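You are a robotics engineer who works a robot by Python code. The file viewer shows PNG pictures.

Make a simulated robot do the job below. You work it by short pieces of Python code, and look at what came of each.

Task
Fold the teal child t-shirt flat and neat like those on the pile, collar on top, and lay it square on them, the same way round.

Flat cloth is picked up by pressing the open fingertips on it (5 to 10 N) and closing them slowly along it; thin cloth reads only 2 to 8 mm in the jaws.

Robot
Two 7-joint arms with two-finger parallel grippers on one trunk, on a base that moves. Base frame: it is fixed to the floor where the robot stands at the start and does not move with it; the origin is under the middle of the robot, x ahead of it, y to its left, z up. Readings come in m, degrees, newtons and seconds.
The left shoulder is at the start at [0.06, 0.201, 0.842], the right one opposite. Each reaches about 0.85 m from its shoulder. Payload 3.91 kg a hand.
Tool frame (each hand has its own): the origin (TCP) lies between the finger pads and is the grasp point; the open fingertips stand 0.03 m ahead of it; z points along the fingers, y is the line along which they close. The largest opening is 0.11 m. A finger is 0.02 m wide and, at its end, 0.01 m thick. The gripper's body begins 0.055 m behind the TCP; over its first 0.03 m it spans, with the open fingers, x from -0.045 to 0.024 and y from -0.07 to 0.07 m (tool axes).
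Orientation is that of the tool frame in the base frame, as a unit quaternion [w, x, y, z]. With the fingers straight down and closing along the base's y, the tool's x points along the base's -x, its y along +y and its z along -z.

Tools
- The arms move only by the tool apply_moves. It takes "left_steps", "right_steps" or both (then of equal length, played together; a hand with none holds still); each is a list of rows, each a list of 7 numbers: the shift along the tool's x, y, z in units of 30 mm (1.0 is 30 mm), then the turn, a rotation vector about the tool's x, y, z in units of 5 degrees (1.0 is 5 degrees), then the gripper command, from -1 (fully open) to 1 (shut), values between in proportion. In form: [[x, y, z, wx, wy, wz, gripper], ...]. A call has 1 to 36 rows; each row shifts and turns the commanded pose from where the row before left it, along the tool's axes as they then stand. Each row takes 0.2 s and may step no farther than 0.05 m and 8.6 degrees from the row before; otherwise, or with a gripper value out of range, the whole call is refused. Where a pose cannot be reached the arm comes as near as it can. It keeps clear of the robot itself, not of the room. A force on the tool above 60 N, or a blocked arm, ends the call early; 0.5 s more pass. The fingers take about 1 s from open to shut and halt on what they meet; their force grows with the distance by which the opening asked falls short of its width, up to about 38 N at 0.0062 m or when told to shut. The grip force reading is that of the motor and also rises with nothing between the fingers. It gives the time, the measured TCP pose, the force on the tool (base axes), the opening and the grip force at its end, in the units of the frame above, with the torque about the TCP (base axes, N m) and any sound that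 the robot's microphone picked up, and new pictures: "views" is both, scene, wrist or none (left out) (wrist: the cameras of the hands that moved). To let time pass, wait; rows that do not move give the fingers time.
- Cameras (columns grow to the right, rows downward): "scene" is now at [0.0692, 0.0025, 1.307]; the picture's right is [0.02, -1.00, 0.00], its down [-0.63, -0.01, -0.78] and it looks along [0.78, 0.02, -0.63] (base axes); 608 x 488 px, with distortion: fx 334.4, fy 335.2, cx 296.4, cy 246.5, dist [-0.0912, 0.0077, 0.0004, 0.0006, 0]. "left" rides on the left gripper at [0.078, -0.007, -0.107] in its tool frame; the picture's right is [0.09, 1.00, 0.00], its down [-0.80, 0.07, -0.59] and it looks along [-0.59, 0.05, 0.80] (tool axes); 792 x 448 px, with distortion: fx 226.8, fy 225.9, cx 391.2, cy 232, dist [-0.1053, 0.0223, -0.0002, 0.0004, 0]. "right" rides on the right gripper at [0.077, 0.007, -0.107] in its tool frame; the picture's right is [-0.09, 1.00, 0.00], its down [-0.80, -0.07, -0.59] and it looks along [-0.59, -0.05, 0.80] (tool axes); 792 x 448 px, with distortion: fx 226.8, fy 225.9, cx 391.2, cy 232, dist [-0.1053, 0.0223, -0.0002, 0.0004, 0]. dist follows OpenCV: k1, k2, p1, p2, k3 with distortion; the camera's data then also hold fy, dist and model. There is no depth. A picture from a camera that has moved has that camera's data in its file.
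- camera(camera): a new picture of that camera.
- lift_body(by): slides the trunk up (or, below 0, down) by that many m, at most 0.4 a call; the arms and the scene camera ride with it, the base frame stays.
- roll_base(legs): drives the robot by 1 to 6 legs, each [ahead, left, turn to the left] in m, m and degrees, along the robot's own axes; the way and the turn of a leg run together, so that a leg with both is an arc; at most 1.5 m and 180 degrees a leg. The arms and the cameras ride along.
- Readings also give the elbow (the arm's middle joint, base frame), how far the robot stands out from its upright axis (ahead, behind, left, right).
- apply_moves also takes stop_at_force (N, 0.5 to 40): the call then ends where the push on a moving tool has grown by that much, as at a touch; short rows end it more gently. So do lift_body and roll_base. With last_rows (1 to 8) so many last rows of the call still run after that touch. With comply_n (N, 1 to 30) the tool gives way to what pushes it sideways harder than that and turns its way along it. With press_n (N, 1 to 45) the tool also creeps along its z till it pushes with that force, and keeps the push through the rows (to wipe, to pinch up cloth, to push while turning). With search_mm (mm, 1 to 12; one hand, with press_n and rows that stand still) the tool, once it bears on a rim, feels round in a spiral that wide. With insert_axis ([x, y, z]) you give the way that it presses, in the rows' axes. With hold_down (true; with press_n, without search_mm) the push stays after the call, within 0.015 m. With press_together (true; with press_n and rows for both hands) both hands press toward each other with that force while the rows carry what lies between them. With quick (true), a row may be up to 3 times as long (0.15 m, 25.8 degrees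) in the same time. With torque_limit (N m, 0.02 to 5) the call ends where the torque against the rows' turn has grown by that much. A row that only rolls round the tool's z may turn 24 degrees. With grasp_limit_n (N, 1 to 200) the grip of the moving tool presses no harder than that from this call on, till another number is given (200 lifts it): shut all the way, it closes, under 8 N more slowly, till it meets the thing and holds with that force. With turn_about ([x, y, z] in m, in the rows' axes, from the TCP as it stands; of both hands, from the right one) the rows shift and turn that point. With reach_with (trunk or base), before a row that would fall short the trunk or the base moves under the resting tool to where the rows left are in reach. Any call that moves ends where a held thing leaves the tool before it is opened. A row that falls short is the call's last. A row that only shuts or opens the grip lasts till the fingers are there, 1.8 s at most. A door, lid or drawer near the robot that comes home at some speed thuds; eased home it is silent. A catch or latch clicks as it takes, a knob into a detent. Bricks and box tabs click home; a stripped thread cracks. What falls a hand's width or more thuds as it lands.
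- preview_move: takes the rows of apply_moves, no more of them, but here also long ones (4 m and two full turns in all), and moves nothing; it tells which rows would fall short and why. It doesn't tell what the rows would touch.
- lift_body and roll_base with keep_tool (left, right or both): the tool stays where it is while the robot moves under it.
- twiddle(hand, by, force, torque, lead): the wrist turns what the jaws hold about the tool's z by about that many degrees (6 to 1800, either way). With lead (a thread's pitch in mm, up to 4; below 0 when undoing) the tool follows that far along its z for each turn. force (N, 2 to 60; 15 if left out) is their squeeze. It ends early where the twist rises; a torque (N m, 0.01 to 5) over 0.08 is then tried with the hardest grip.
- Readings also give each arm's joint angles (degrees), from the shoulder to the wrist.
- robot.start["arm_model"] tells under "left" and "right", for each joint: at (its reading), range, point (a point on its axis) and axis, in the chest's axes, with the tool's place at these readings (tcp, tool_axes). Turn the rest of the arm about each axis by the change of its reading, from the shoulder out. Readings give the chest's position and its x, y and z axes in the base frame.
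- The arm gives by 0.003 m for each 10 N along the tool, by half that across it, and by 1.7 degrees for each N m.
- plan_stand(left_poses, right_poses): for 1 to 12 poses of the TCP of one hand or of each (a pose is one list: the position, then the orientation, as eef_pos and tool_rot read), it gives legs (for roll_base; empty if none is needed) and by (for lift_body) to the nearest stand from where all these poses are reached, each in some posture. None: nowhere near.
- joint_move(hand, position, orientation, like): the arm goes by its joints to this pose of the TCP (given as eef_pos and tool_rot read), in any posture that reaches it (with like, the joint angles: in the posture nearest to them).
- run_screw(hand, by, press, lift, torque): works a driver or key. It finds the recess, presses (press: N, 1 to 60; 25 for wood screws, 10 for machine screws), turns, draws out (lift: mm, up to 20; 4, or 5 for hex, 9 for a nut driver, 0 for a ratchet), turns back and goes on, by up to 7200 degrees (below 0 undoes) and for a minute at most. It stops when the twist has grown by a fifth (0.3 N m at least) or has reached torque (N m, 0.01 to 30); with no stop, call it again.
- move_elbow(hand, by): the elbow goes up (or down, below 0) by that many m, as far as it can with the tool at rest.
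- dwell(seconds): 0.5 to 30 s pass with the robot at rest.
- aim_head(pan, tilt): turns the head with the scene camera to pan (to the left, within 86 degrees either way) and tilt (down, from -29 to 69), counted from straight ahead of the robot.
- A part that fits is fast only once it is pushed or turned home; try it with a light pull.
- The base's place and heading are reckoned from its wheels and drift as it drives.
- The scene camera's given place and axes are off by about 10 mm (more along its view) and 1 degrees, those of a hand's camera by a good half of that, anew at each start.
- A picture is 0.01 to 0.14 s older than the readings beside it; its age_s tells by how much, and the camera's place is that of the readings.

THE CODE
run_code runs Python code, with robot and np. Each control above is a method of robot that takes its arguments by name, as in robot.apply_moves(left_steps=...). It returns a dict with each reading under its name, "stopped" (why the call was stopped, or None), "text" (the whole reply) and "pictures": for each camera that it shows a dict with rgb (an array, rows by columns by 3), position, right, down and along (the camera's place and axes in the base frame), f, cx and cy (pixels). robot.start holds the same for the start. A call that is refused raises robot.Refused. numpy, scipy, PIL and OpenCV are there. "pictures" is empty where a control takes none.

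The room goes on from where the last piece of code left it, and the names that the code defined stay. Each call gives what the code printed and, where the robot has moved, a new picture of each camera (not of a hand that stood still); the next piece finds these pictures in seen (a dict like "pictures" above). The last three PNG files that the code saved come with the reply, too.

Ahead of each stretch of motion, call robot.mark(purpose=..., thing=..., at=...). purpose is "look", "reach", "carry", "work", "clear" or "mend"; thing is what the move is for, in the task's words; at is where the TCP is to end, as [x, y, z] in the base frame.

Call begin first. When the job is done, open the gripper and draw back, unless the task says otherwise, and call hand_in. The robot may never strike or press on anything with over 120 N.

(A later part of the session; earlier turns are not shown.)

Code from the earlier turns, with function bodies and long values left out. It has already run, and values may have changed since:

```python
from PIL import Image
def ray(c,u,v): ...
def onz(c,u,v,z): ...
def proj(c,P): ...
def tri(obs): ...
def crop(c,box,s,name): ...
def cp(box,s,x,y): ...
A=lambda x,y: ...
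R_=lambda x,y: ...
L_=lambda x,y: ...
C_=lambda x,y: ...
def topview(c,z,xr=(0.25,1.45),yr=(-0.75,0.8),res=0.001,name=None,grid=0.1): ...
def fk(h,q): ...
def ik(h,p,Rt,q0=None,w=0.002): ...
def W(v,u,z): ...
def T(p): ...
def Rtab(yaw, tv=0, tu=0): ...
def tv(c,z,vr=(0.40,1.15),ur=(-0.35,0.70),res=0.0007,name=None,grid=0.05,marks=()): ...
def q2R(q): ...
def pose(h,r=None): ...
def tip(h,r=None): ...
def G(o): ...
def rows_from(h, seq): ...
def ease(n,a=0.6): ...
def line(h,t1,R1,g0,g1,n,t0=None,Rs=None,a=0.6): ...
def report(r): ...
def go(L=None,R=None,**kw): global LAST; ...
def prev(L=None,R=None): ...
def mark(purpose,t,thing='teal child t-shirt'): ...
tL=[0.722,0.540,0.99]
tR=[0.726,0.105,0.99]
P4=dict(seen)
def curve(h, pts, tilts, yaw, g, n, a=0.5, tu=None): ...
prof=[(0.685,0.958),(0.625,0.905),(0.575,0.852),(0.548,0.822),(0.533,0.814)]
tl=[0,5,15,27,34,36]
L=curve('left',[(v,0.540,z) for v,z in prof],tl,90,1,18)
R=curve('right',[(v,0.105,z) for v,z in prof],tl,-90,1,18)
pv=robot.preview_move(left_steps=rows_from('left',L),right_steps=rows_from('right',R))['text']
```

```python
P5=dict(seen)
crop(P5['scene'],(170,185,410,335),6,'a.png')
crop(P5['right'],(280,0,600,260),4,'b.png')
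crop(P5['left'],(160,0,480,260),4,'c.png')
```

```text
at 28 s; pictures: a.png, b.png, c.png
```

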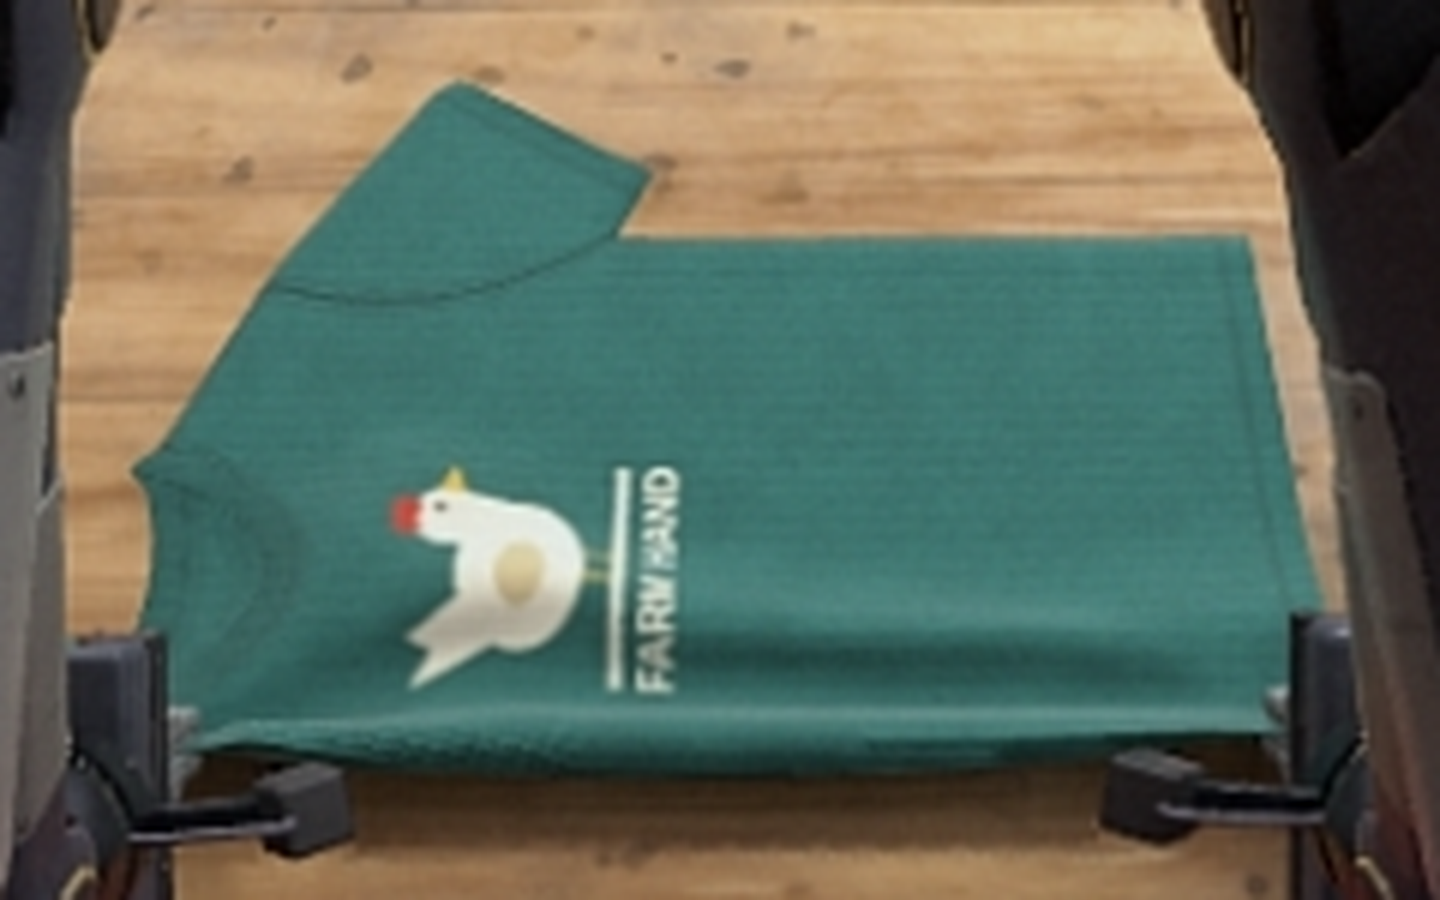

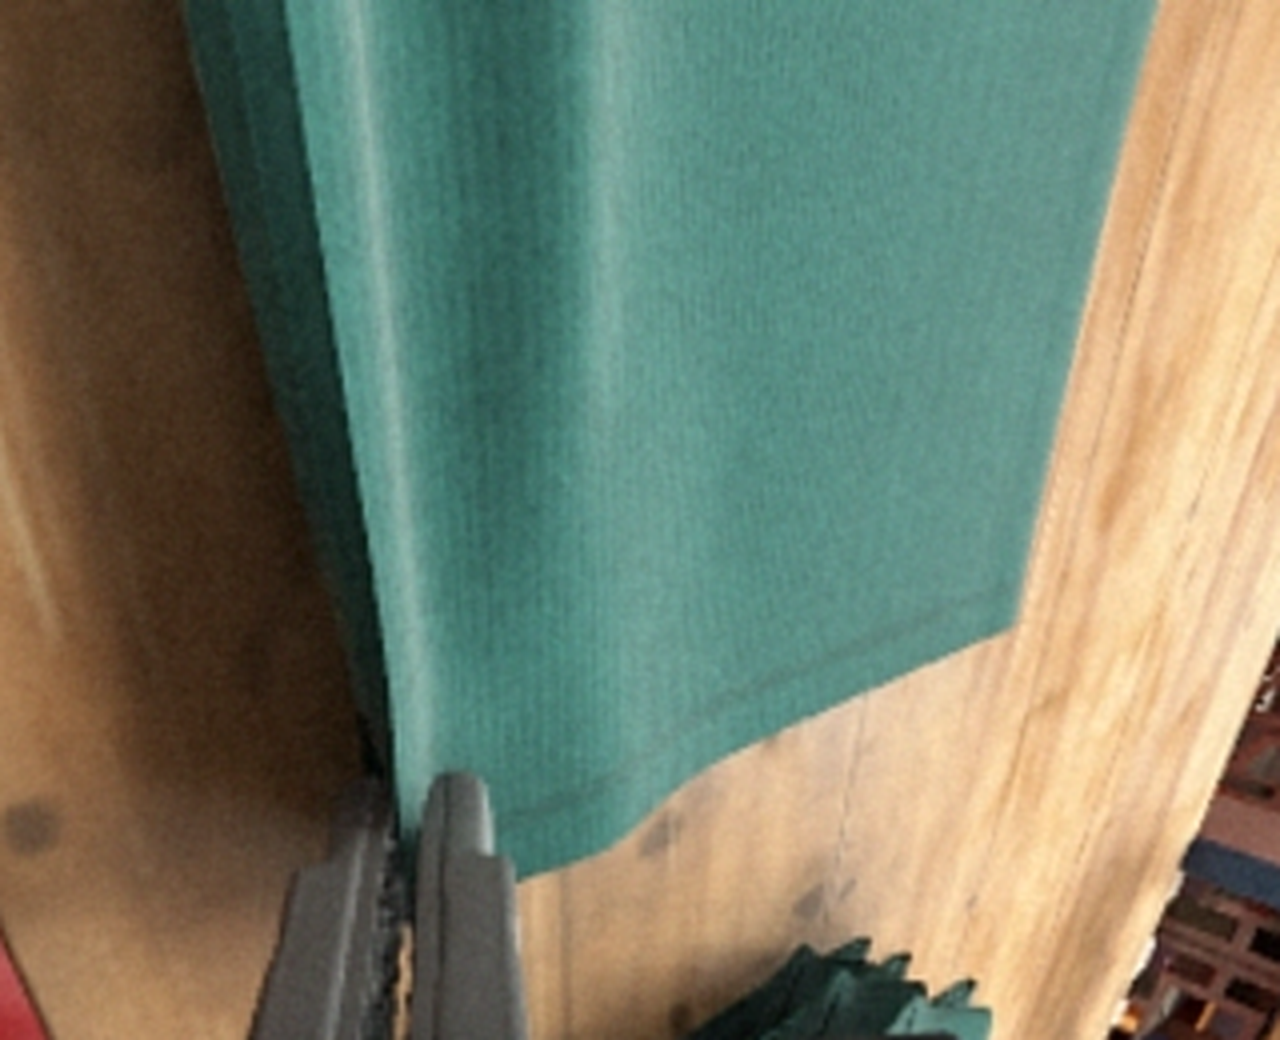

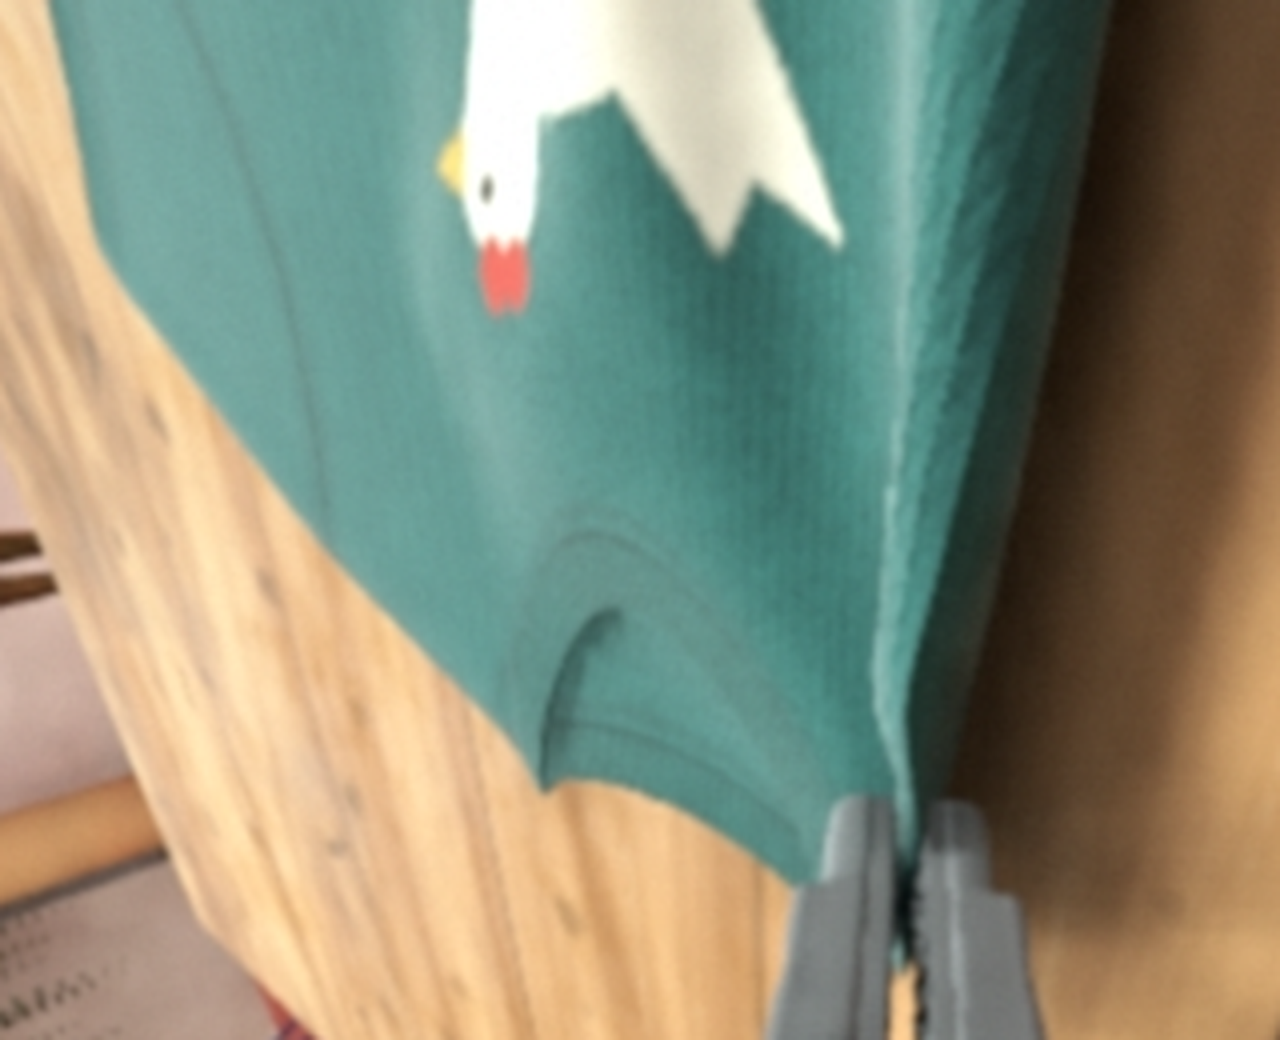

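```python
def rel(h,u,yaw):
    t0=tip(h); Rn=Rtab(yaw,36)
    seq=[(t0+[0,0,0.001],Rn,G(0.016)),(t0+[0,0,0.002],Rn,G(0.017)),(t0+[0,0,0.002],Rn,G(0.017)),(t0+[0,0,0.003],Rn,G(0.018))]
    c=curve(h,[(0.520,u,0.832),(0.509,u,0.856),(0.53,u,0.885),(0.62,u,0.885),(0.705,u,0.855)],[36,35,31,22,9,0],yaw,[G(0.018),G(0.026),G(0.036),G(0.05),G(0.05),G(0.05)],16,a=0.8)
    c=[(t+[0,0,0.003*max(0,1-i/3)],Rn,g) for i,(t,Rn,g) in enumerate(c)]
    return seq+c
L=rel('left',0.540,90); R=rel('right',0.106,-90)
pv=robot.preview_move(left_steps=rows_from('left',L),right_steps=rows_from('right',R))['text']; print(pv)
if pv.startswith('every'):
    mark('clear',L[-1][0]); go(L,R)
```

```text
every row is in reach
t 36.3 stopped None
left tip [0.7053 0.5395 0.8558] z [ 0.  0. -1.] x [ 0. -1. -0.] F [-0.5  0.4  0.7] open 0.0498 gf 0.2 q [-7.1, 51.5, -15.4, 81.3, -11.1, 47.5, 94.8]
right tip [0.705  0.1058 0.8553] z [ 0.  0. -1.] x [0. 1. 0.] F [-0.1 -0.1  0. ] open 0.0498 gf 0.0 q [-8.2, 51.8, -14.6, 81.7, -11.6, 47.4, 97.2]
chest [0.152 0.314 1.093]
["left joints allow a turn about the tool's z of: [300.0, -120.0]", "right joints allow a turn about the tool's z of: [120.0, -300.0]"]
at 36 s; pictures: scene, right, left
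```

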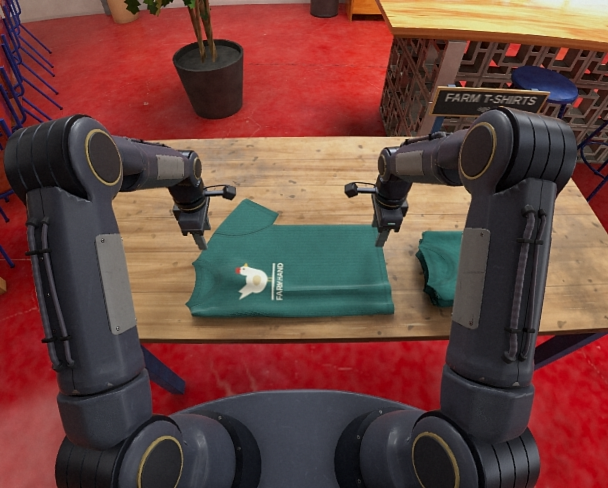

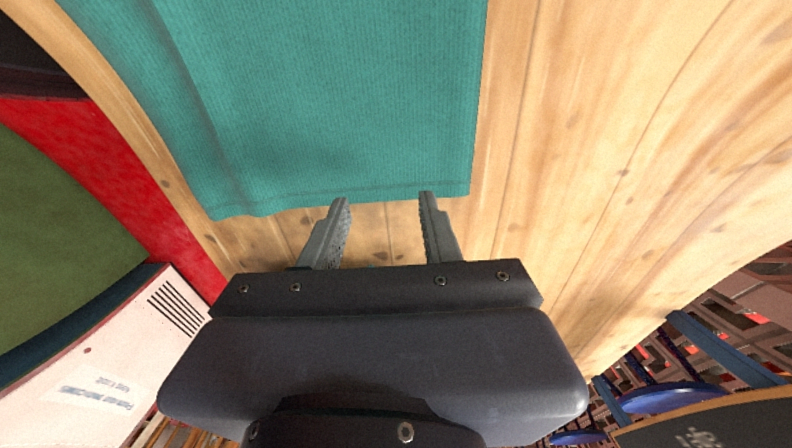

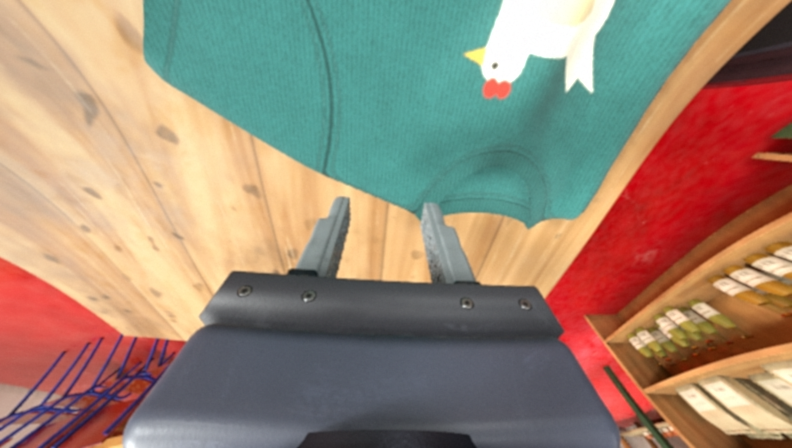

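```python
P6=dict(seen)
tv(P6['scene'],0.806,vr=(0.45,0.93),ur=(0.0,0.65),res=0.0005,name='a.png',grid=0.025)
a=tv(P6['left'],0.805,vr=(0.45,0.93),ur=(0.35,0.65),res=0.0005,grid=0.025)
b=tv(P6['right'],0.805,vr=(0.45,0.93),ur=(0.0,0.35),res=0.0005,grid=0.025)
Image.fromarray(np.hstack([a,b])).save('b.png')
crop(P6['scene'],(170,185,410,335),6,'c.png')
```

```text
at 36 s; pictures: a.png, b.png, c.png
```

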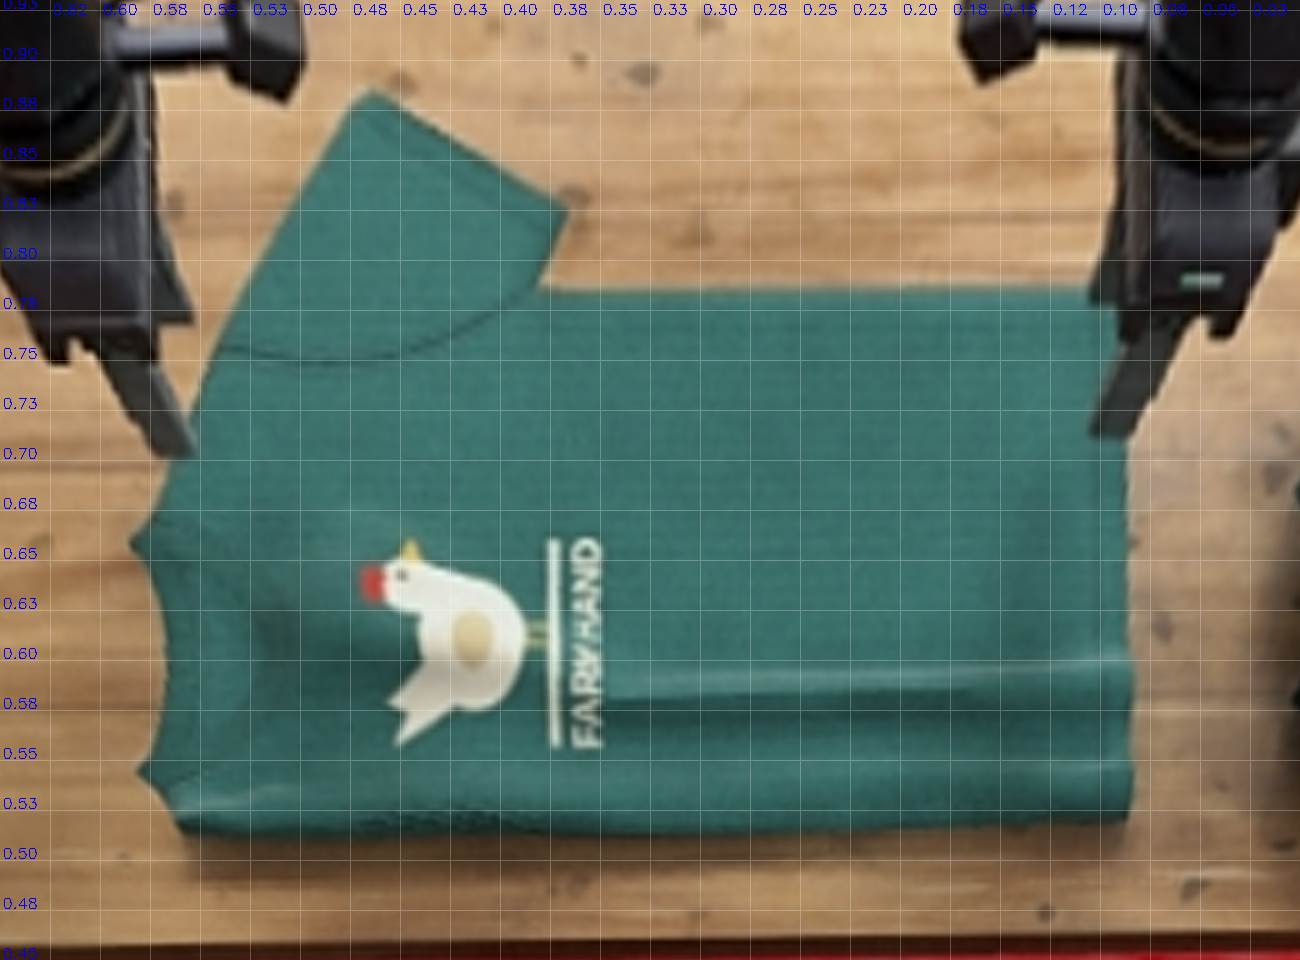

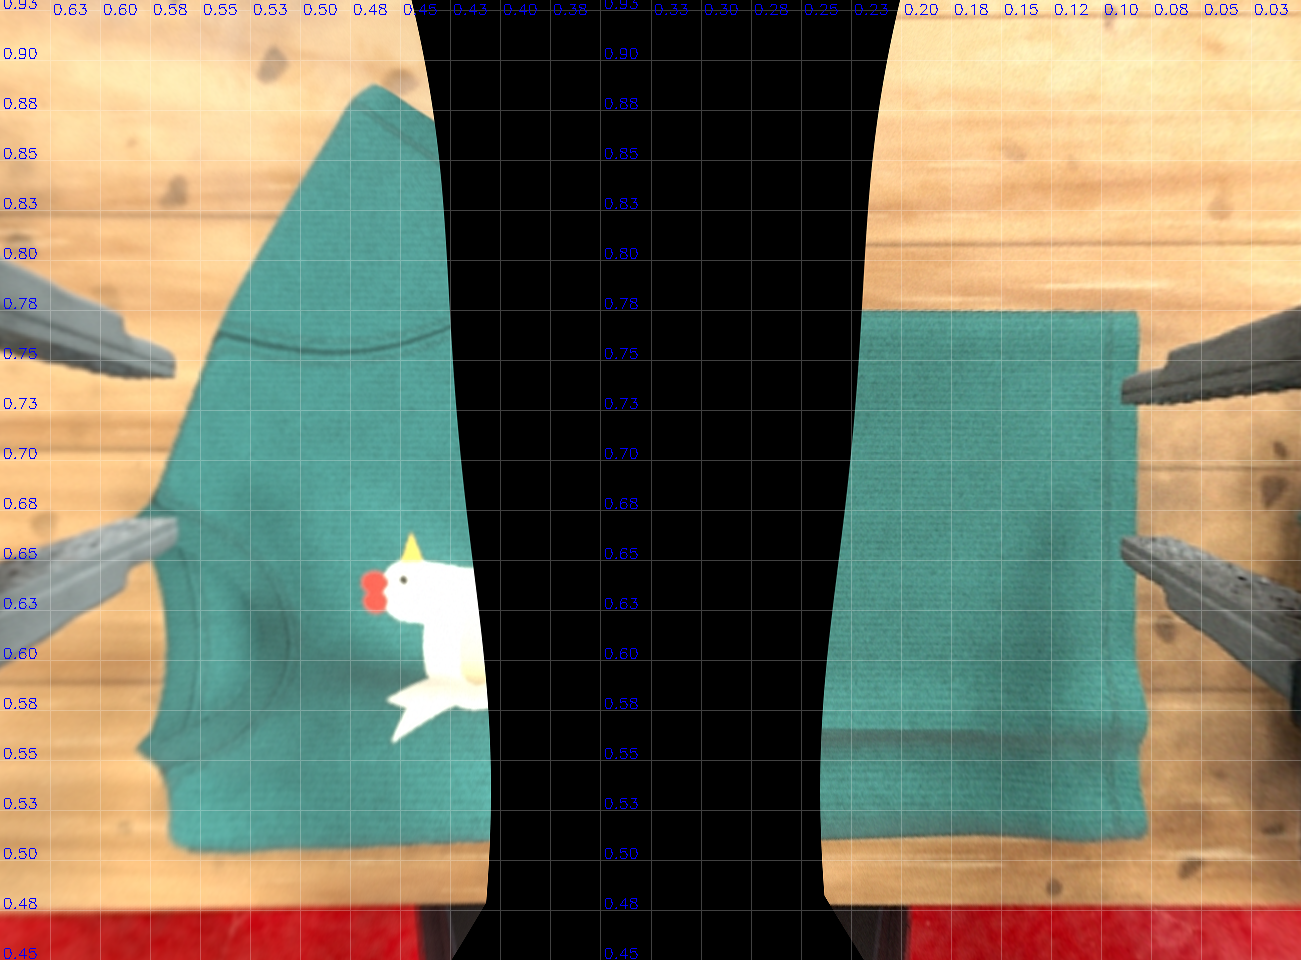

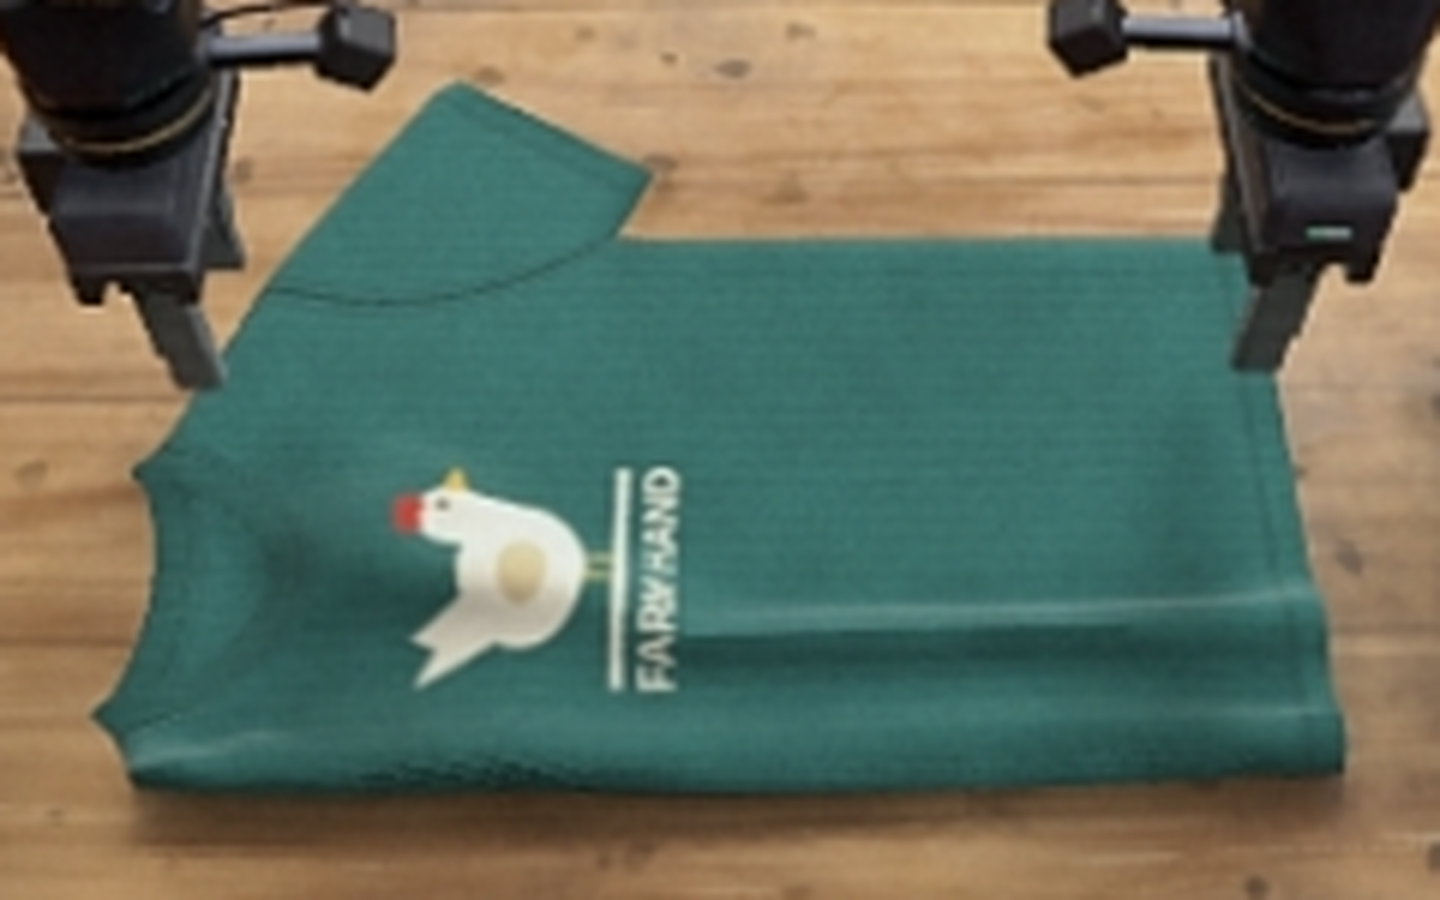

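```python
tL=[0.703,0.539,0.809]; tR=[0.701,0.105,0.809]
mark('reach',[0.703,0.539,0.802])
g=G(0.05)
go(line('left',tL,Rtab(90),g,g,4),line('right',tR,Rtab(-90),g,g,4),views='none');
still=[[0,0,0,0,0,0,g]]*6
LAST=robot.apply_moves(left_steps=still,right_steps=still,press_n=7); report(LAST)
fz=[LAST[h+'_wrist_force'][2] for h in ('left','right')]
if min(fz)>4.5:
    mark('work',[0.68,0.539,0.802])
    gs=np.linspace(G(0.05),G(0.004),13)[1:]
    def clrows(h):
        Rr=pose(h)[1]; d=Rr.T@np.array([-0.023/12,0,0])/0.03
        return [[0,float(d[1]),0,0,0,0,float(x)] for x in gs]+[[0,0,0,0,0,0,1.0]]*2
    LAST=robot.apply_moves(left_steps=clrows('left'),right_steps=clrows('right'),press_n=7); report(LAST)
```

```text
t 38.2 stopped None
left tip [0.7024 0.5391 0.8087] z [-0.  0. -1.] x [ 0. -1. -0.] F [-0.3  0.1  0.2] open 0.0498 gf 0.1 q [-4.7, 56.6, -14.5, 81.3, -12.2, 42.3, 95.6]
right tip [0.7021 0.1045 0.8093] z [ 0.  0. -1.] x [0. 1. 0.] F [-0.1 -0.   0.2] open 0.0498 gf 0.2 q [-6.4, 56.8, -14.8, 81.9, -11.4, 41.9, 97.0]
chest [0.152 0.314 1.092]
["left joints allow a turn about the tool's z of: [300.0, -120.0]", "right joints allow a turn about the tool's z of: [120.0, -300.0]"]
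t 39.6 stopped None
left tip [0.7023 0.539  0.8028] z [-0.  0. -1.] x [ 0. -1. -0.] F [-0.6  0.4  8. ] open 0.0498 gf 0.2 q [-4.4, 57.5, -14.5, 80.8, -12.1, 41.9, 95.5]
right tip [0.7021 0.1048 0.8021] z [ 0.  0. -1.] x [0. 1. 0.] F [-1.1  0.3  6.9] open 0.0498 gf 0.1 q [-6.1, 57.9, -14.8, 81.3, -11.3, 41.4, 96.9]
chest [0.151 0.314 1.093]
["left joints allow a turn about the tool's z of: [300.0, -120.0]", "right joints allow a turn about the tool's z of: [120.0, -300.0]"]
t 42.6 stopped None
left tip [0.6815 0.5388 0.8029] z [-0. -0. -1.] x [ 0. -1.  0.] F [ 1.8 -0.   6.4] open 0.0038 gf 28.2 q [-5.0, 55.1, -15.0, 86.4, -12.2, 38.8, 95.9]
right tip [0.6808 0.1047 0.8023] z [ 0.01  0.   -1.  ] x [0.01 1.   0.  ] F [2.  0.2 6.4] open 0.0041 gf 32.1 q [-7.2, 55.4, -15.8, 87.6, -11.6, 37.2, 97.7]
chest [0.152 0.314 1.092]
["left joints allow a turn about the tool's z of: [300.0, -120.0]", "right joints allow a turn about the tool's z of: [120.0, -300.0]"]
at 43 s; pictures: scene, right, left
```

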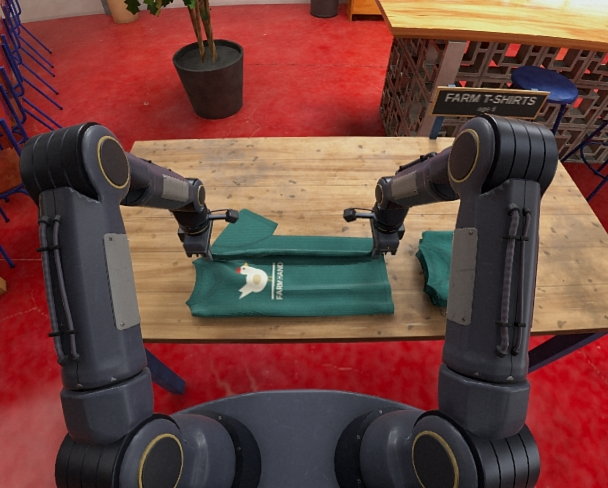

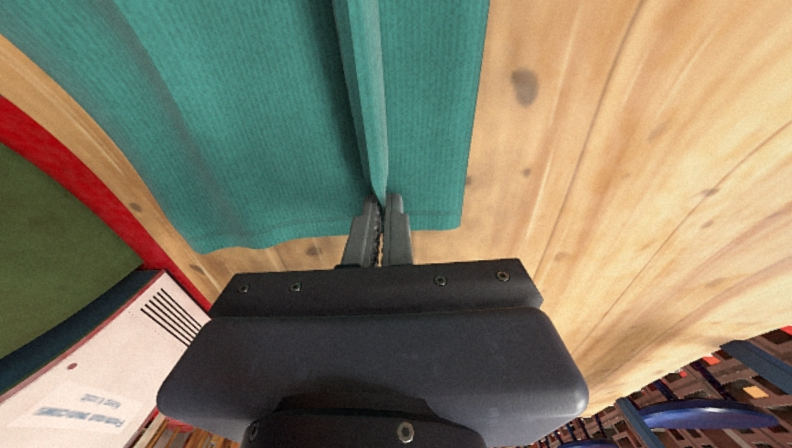

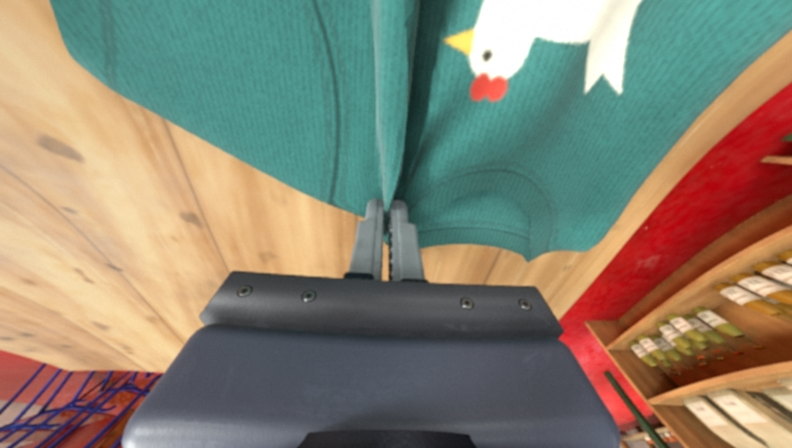

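```python
prof=[(0.668,0.842),(0.628,0.905),(0.578,0.953),(0.532,0.979)]
L=curve('left',[(v+0.0005,0.540,z) for v,z in prof],[0]*5,90,1,13)
R=curve('right',[(v,0.104,z) for v,z in prof],[0]*5,-90,1,13)
pv=robot.preview_move(left_steps=rows_from('left',L),right_steps=rows_from('right',R))['text']; print(pv)
if pv.startswith('every'):
    mark('work',L[-1][0]); go(L,R)
```

```text
every row is in reach
t 45.7 stopped None
left tip [0.5303 0.5394 0.9751] z [-0.    0.01 -1.  ] x [ 0.   -1.   -0.01] F [-0.1 -0.1  0. ] open 0.0038 gf 28.5 q [-22.1, 16.1, -21.5, 116.6, -18.9, 50.6, 103.7]
right tip [0.5312 0.1038 0.9768] z [-0.01 -0.   -1.  ] x [-0.  1. -0.] F [ 0.4  0.5 -0.3] open 0.0041 gf 31.7 q [-24.1, 16.8, -21.5, 116.3, -18.0, 51.1, 105.1]
chest [0.151 0.314 1.092]
["left joints allow a turn about the tool's z of: [290.0, -150.0]", "right joints allow a turn about the tool's z of: [140.0, -290.0]"]
at 46 s; pictures: scene, right, left
```

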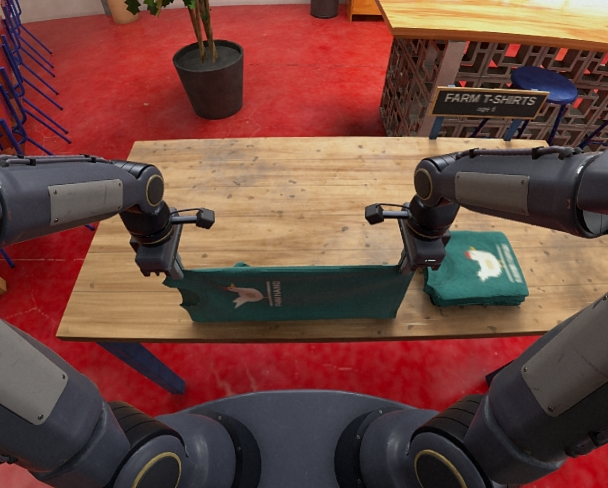

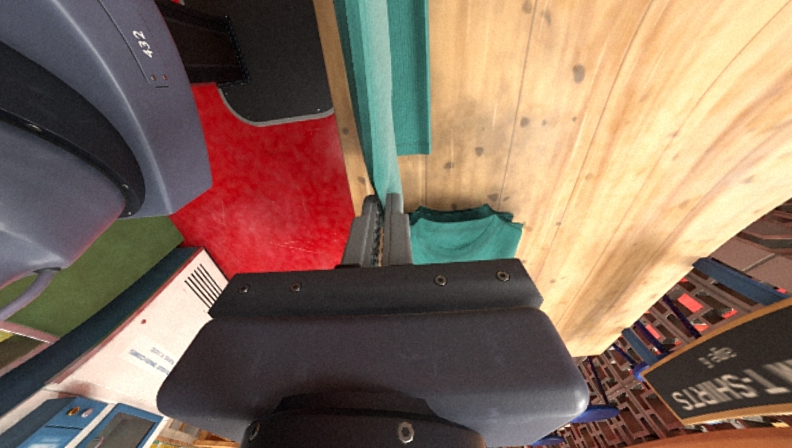

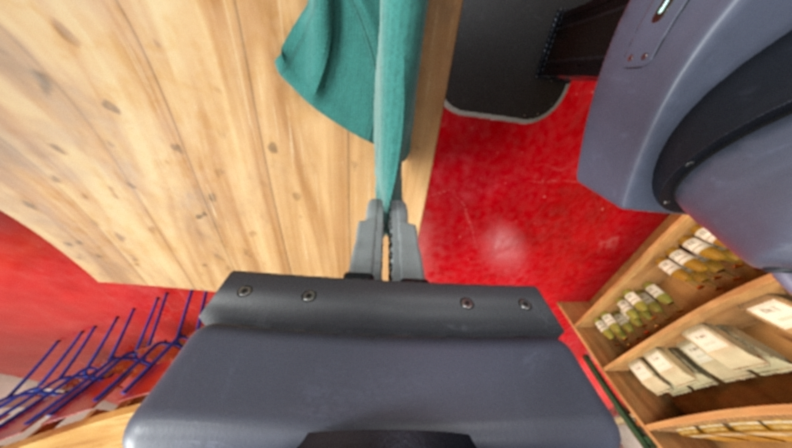

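```python
P7=dict(seen)
crop(P7['scene'],(150,235,430,345),5,'a.png')
crop(P7['right'],(310,0,470,210),5,'b.png')
crop(P7['left'],(260,0,460,210),5,'c.png')
print('flap corner',T(onz(P7['right'],430,154,0.805)).round(3),T(onz(P7['right'],428,5,0.805)).round(3),'near sleeve tip',T(onz(P7['left'],276,62,0.805)).round(3))
print('near fold',[T(onz(P7['scene'],*p,0.808)).round(3) for p in ((195,322),(300,320),(394,317))])
```

```text
flap corner [0.581 0.083 0.805] [0.579 0.241 0.805] near sleeve tip [0.667 0.459 0.805]
near fold [array([0.496, 0.549, 0.808]), array([0.503, 0.306, 0.808]), array([0.509, 0.087, 0.808])]
at 46 s; pictures: a.png, b.png, c.png
```

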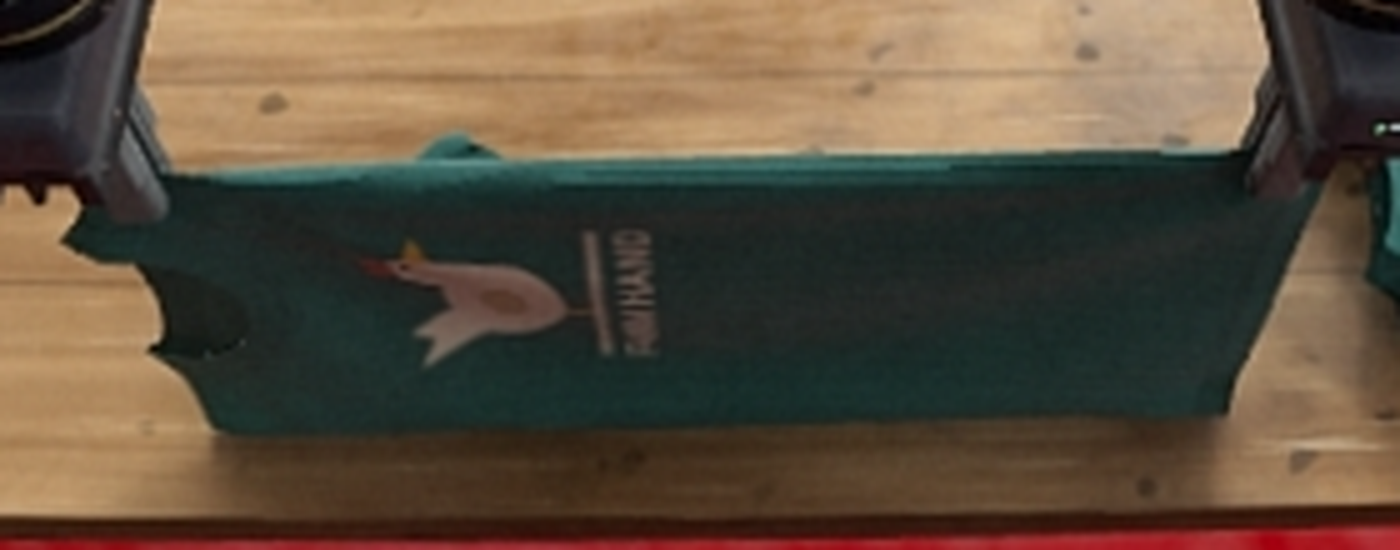

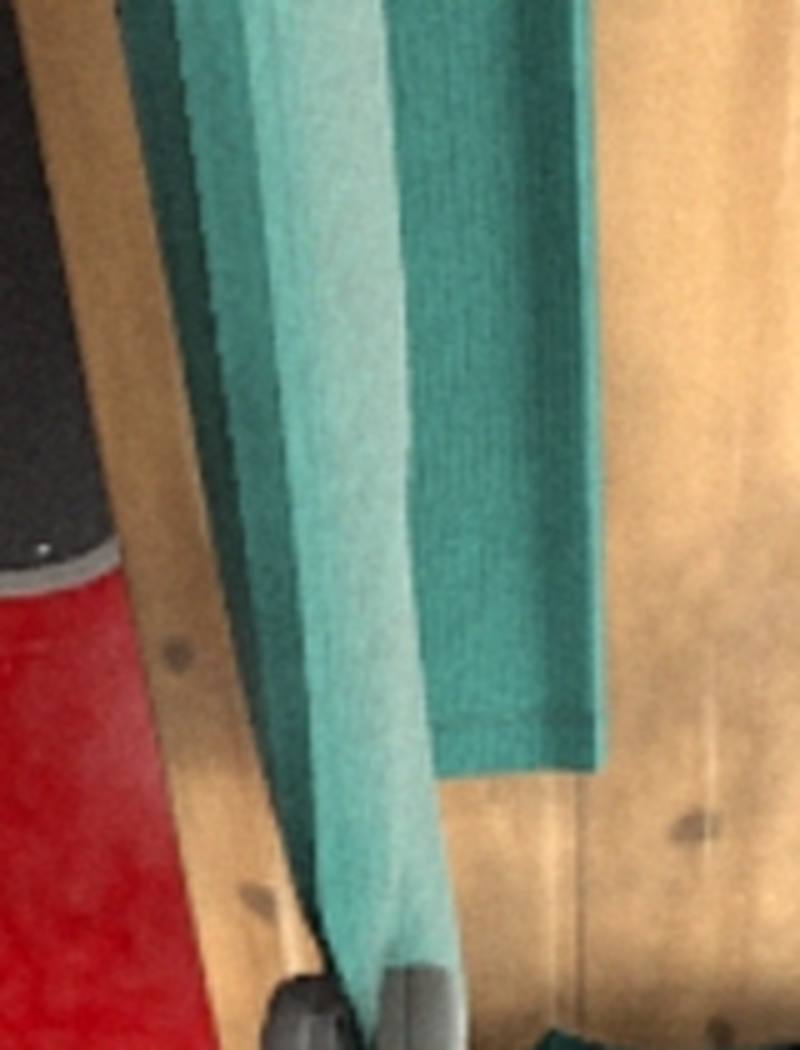

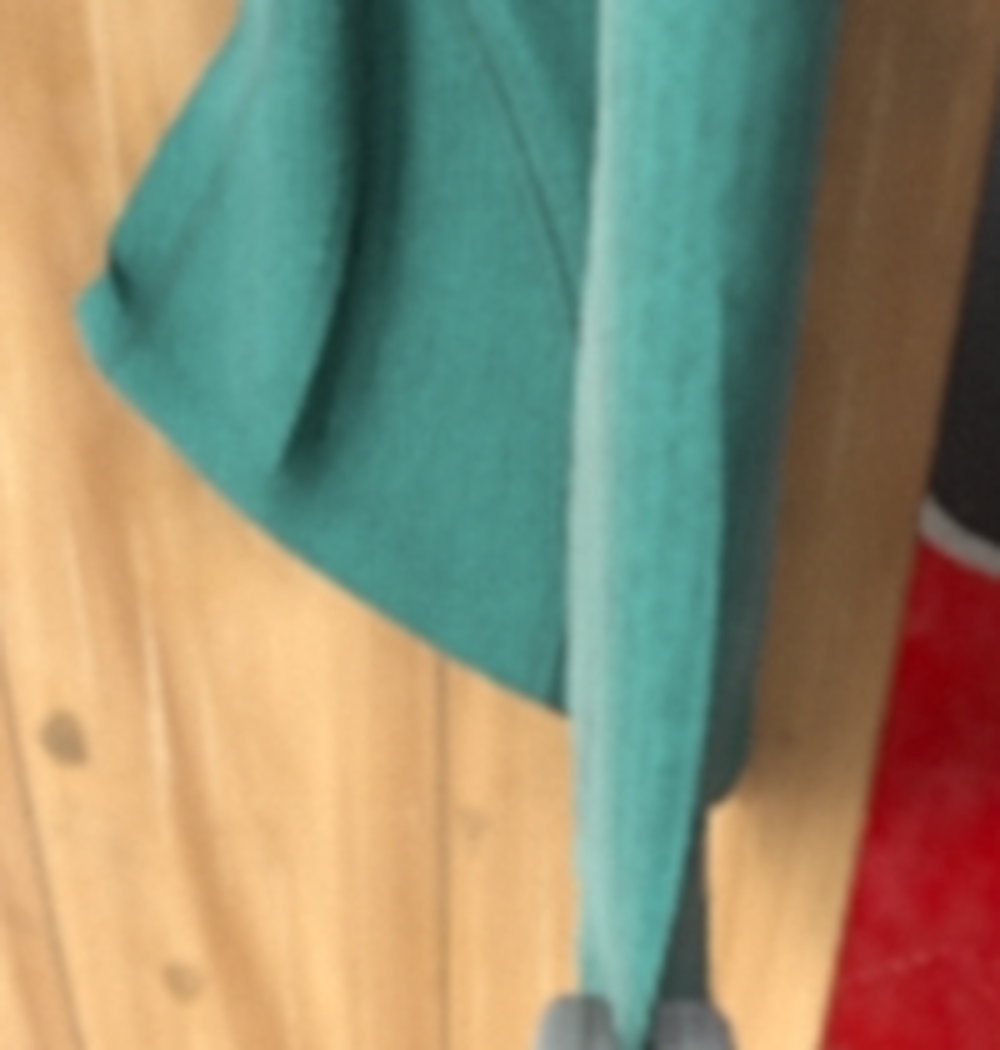

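```python
prof=[(0.549,0.964),(0.591,0.912),(0.631,0.863),(0.661,0.830),(0.683,0.815)]
tl=[0,-5,-15,-25,-31,-33]
L=curve('left',[(v-0.001,0.540,z) for v,z in prof],tl,90,1,18)
R=curve('right',[(v+0.001,0.104,z) for v,z in prof],tl,-90,1,18)
pv=robot.preview_move(left_steps=rows_from('left',L),right_steps=rows_from('right',R))['text']; print(pv)
if pv.startswith('every'):
    mark('work',L[-1][0]); go(L,R)
```

```text
every row is in reach
t 50.6 stopped None
left tip [0.683  0.5394 0.8159] z [-0.54  0.   -0.84] x [-0.01 -1.    0.  ] F [0.3 0.2 0.6] open 0.0038 gf 28.7 q [-0.8, 76.0, -15.0, 43.5, -6.2, 92.8, 89.7]
right tip [0.6847 0.1043 0.8158] z [-0.54  0.   -0.84] x [-0.  1.  0.] F [0.  0.3 0.1] open 0.0039 gf 31.3 q [-2.4, 76.4, -16.3, 43.7, -4.2, 92.5, 90.8]
chest [0.153 0.314 1.093]
["left joints allow a turn about the tool's z of: [280.0, -90.0]", "right joints allow a turn about the tool's z of: [90.0, -280.0]"]
at 51 s; pictures: scene, right, left
```

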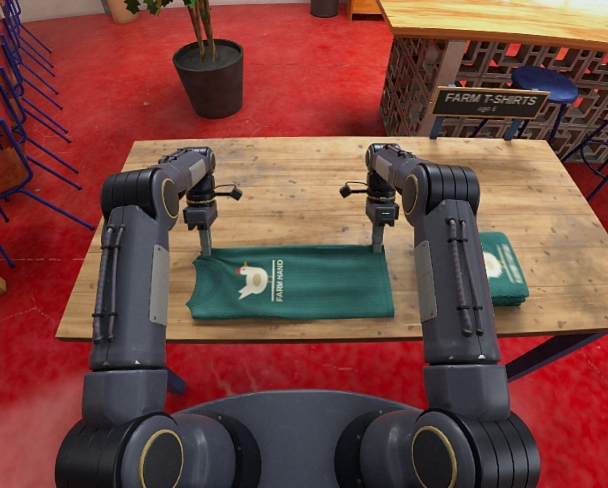

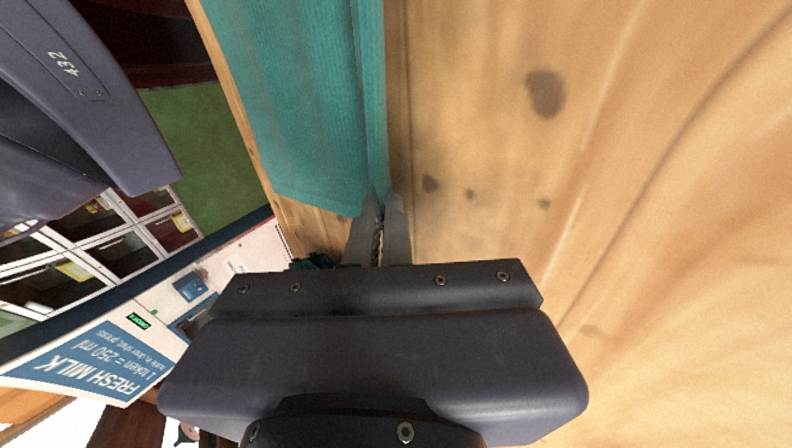

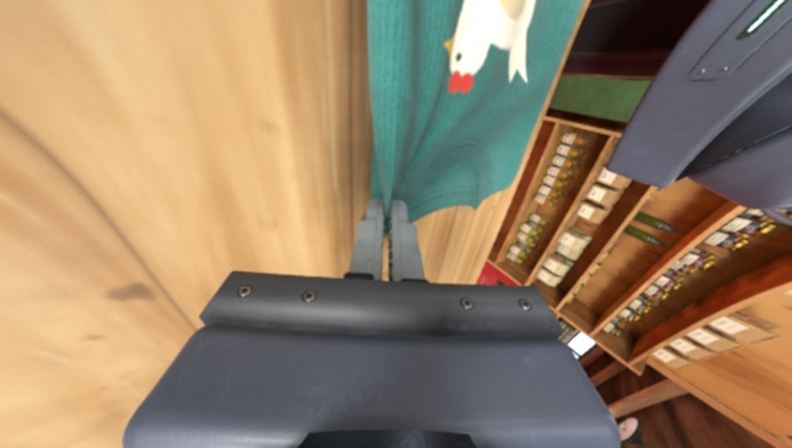

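```python
P8=dict(seen)
tv(P8['scene'],0.815,vr=(0.45,0.80),ur=(0.0,0.65),res=0.0005,name='a.png',grid=0.025)
crop(P8['scene'],(170,225,410,335),6,'b.png')
crop(P8['left'],(330,0,600,240),4,'c.png')
```

```text
at 51 s; pictures: a.png, b.png, c.png
```

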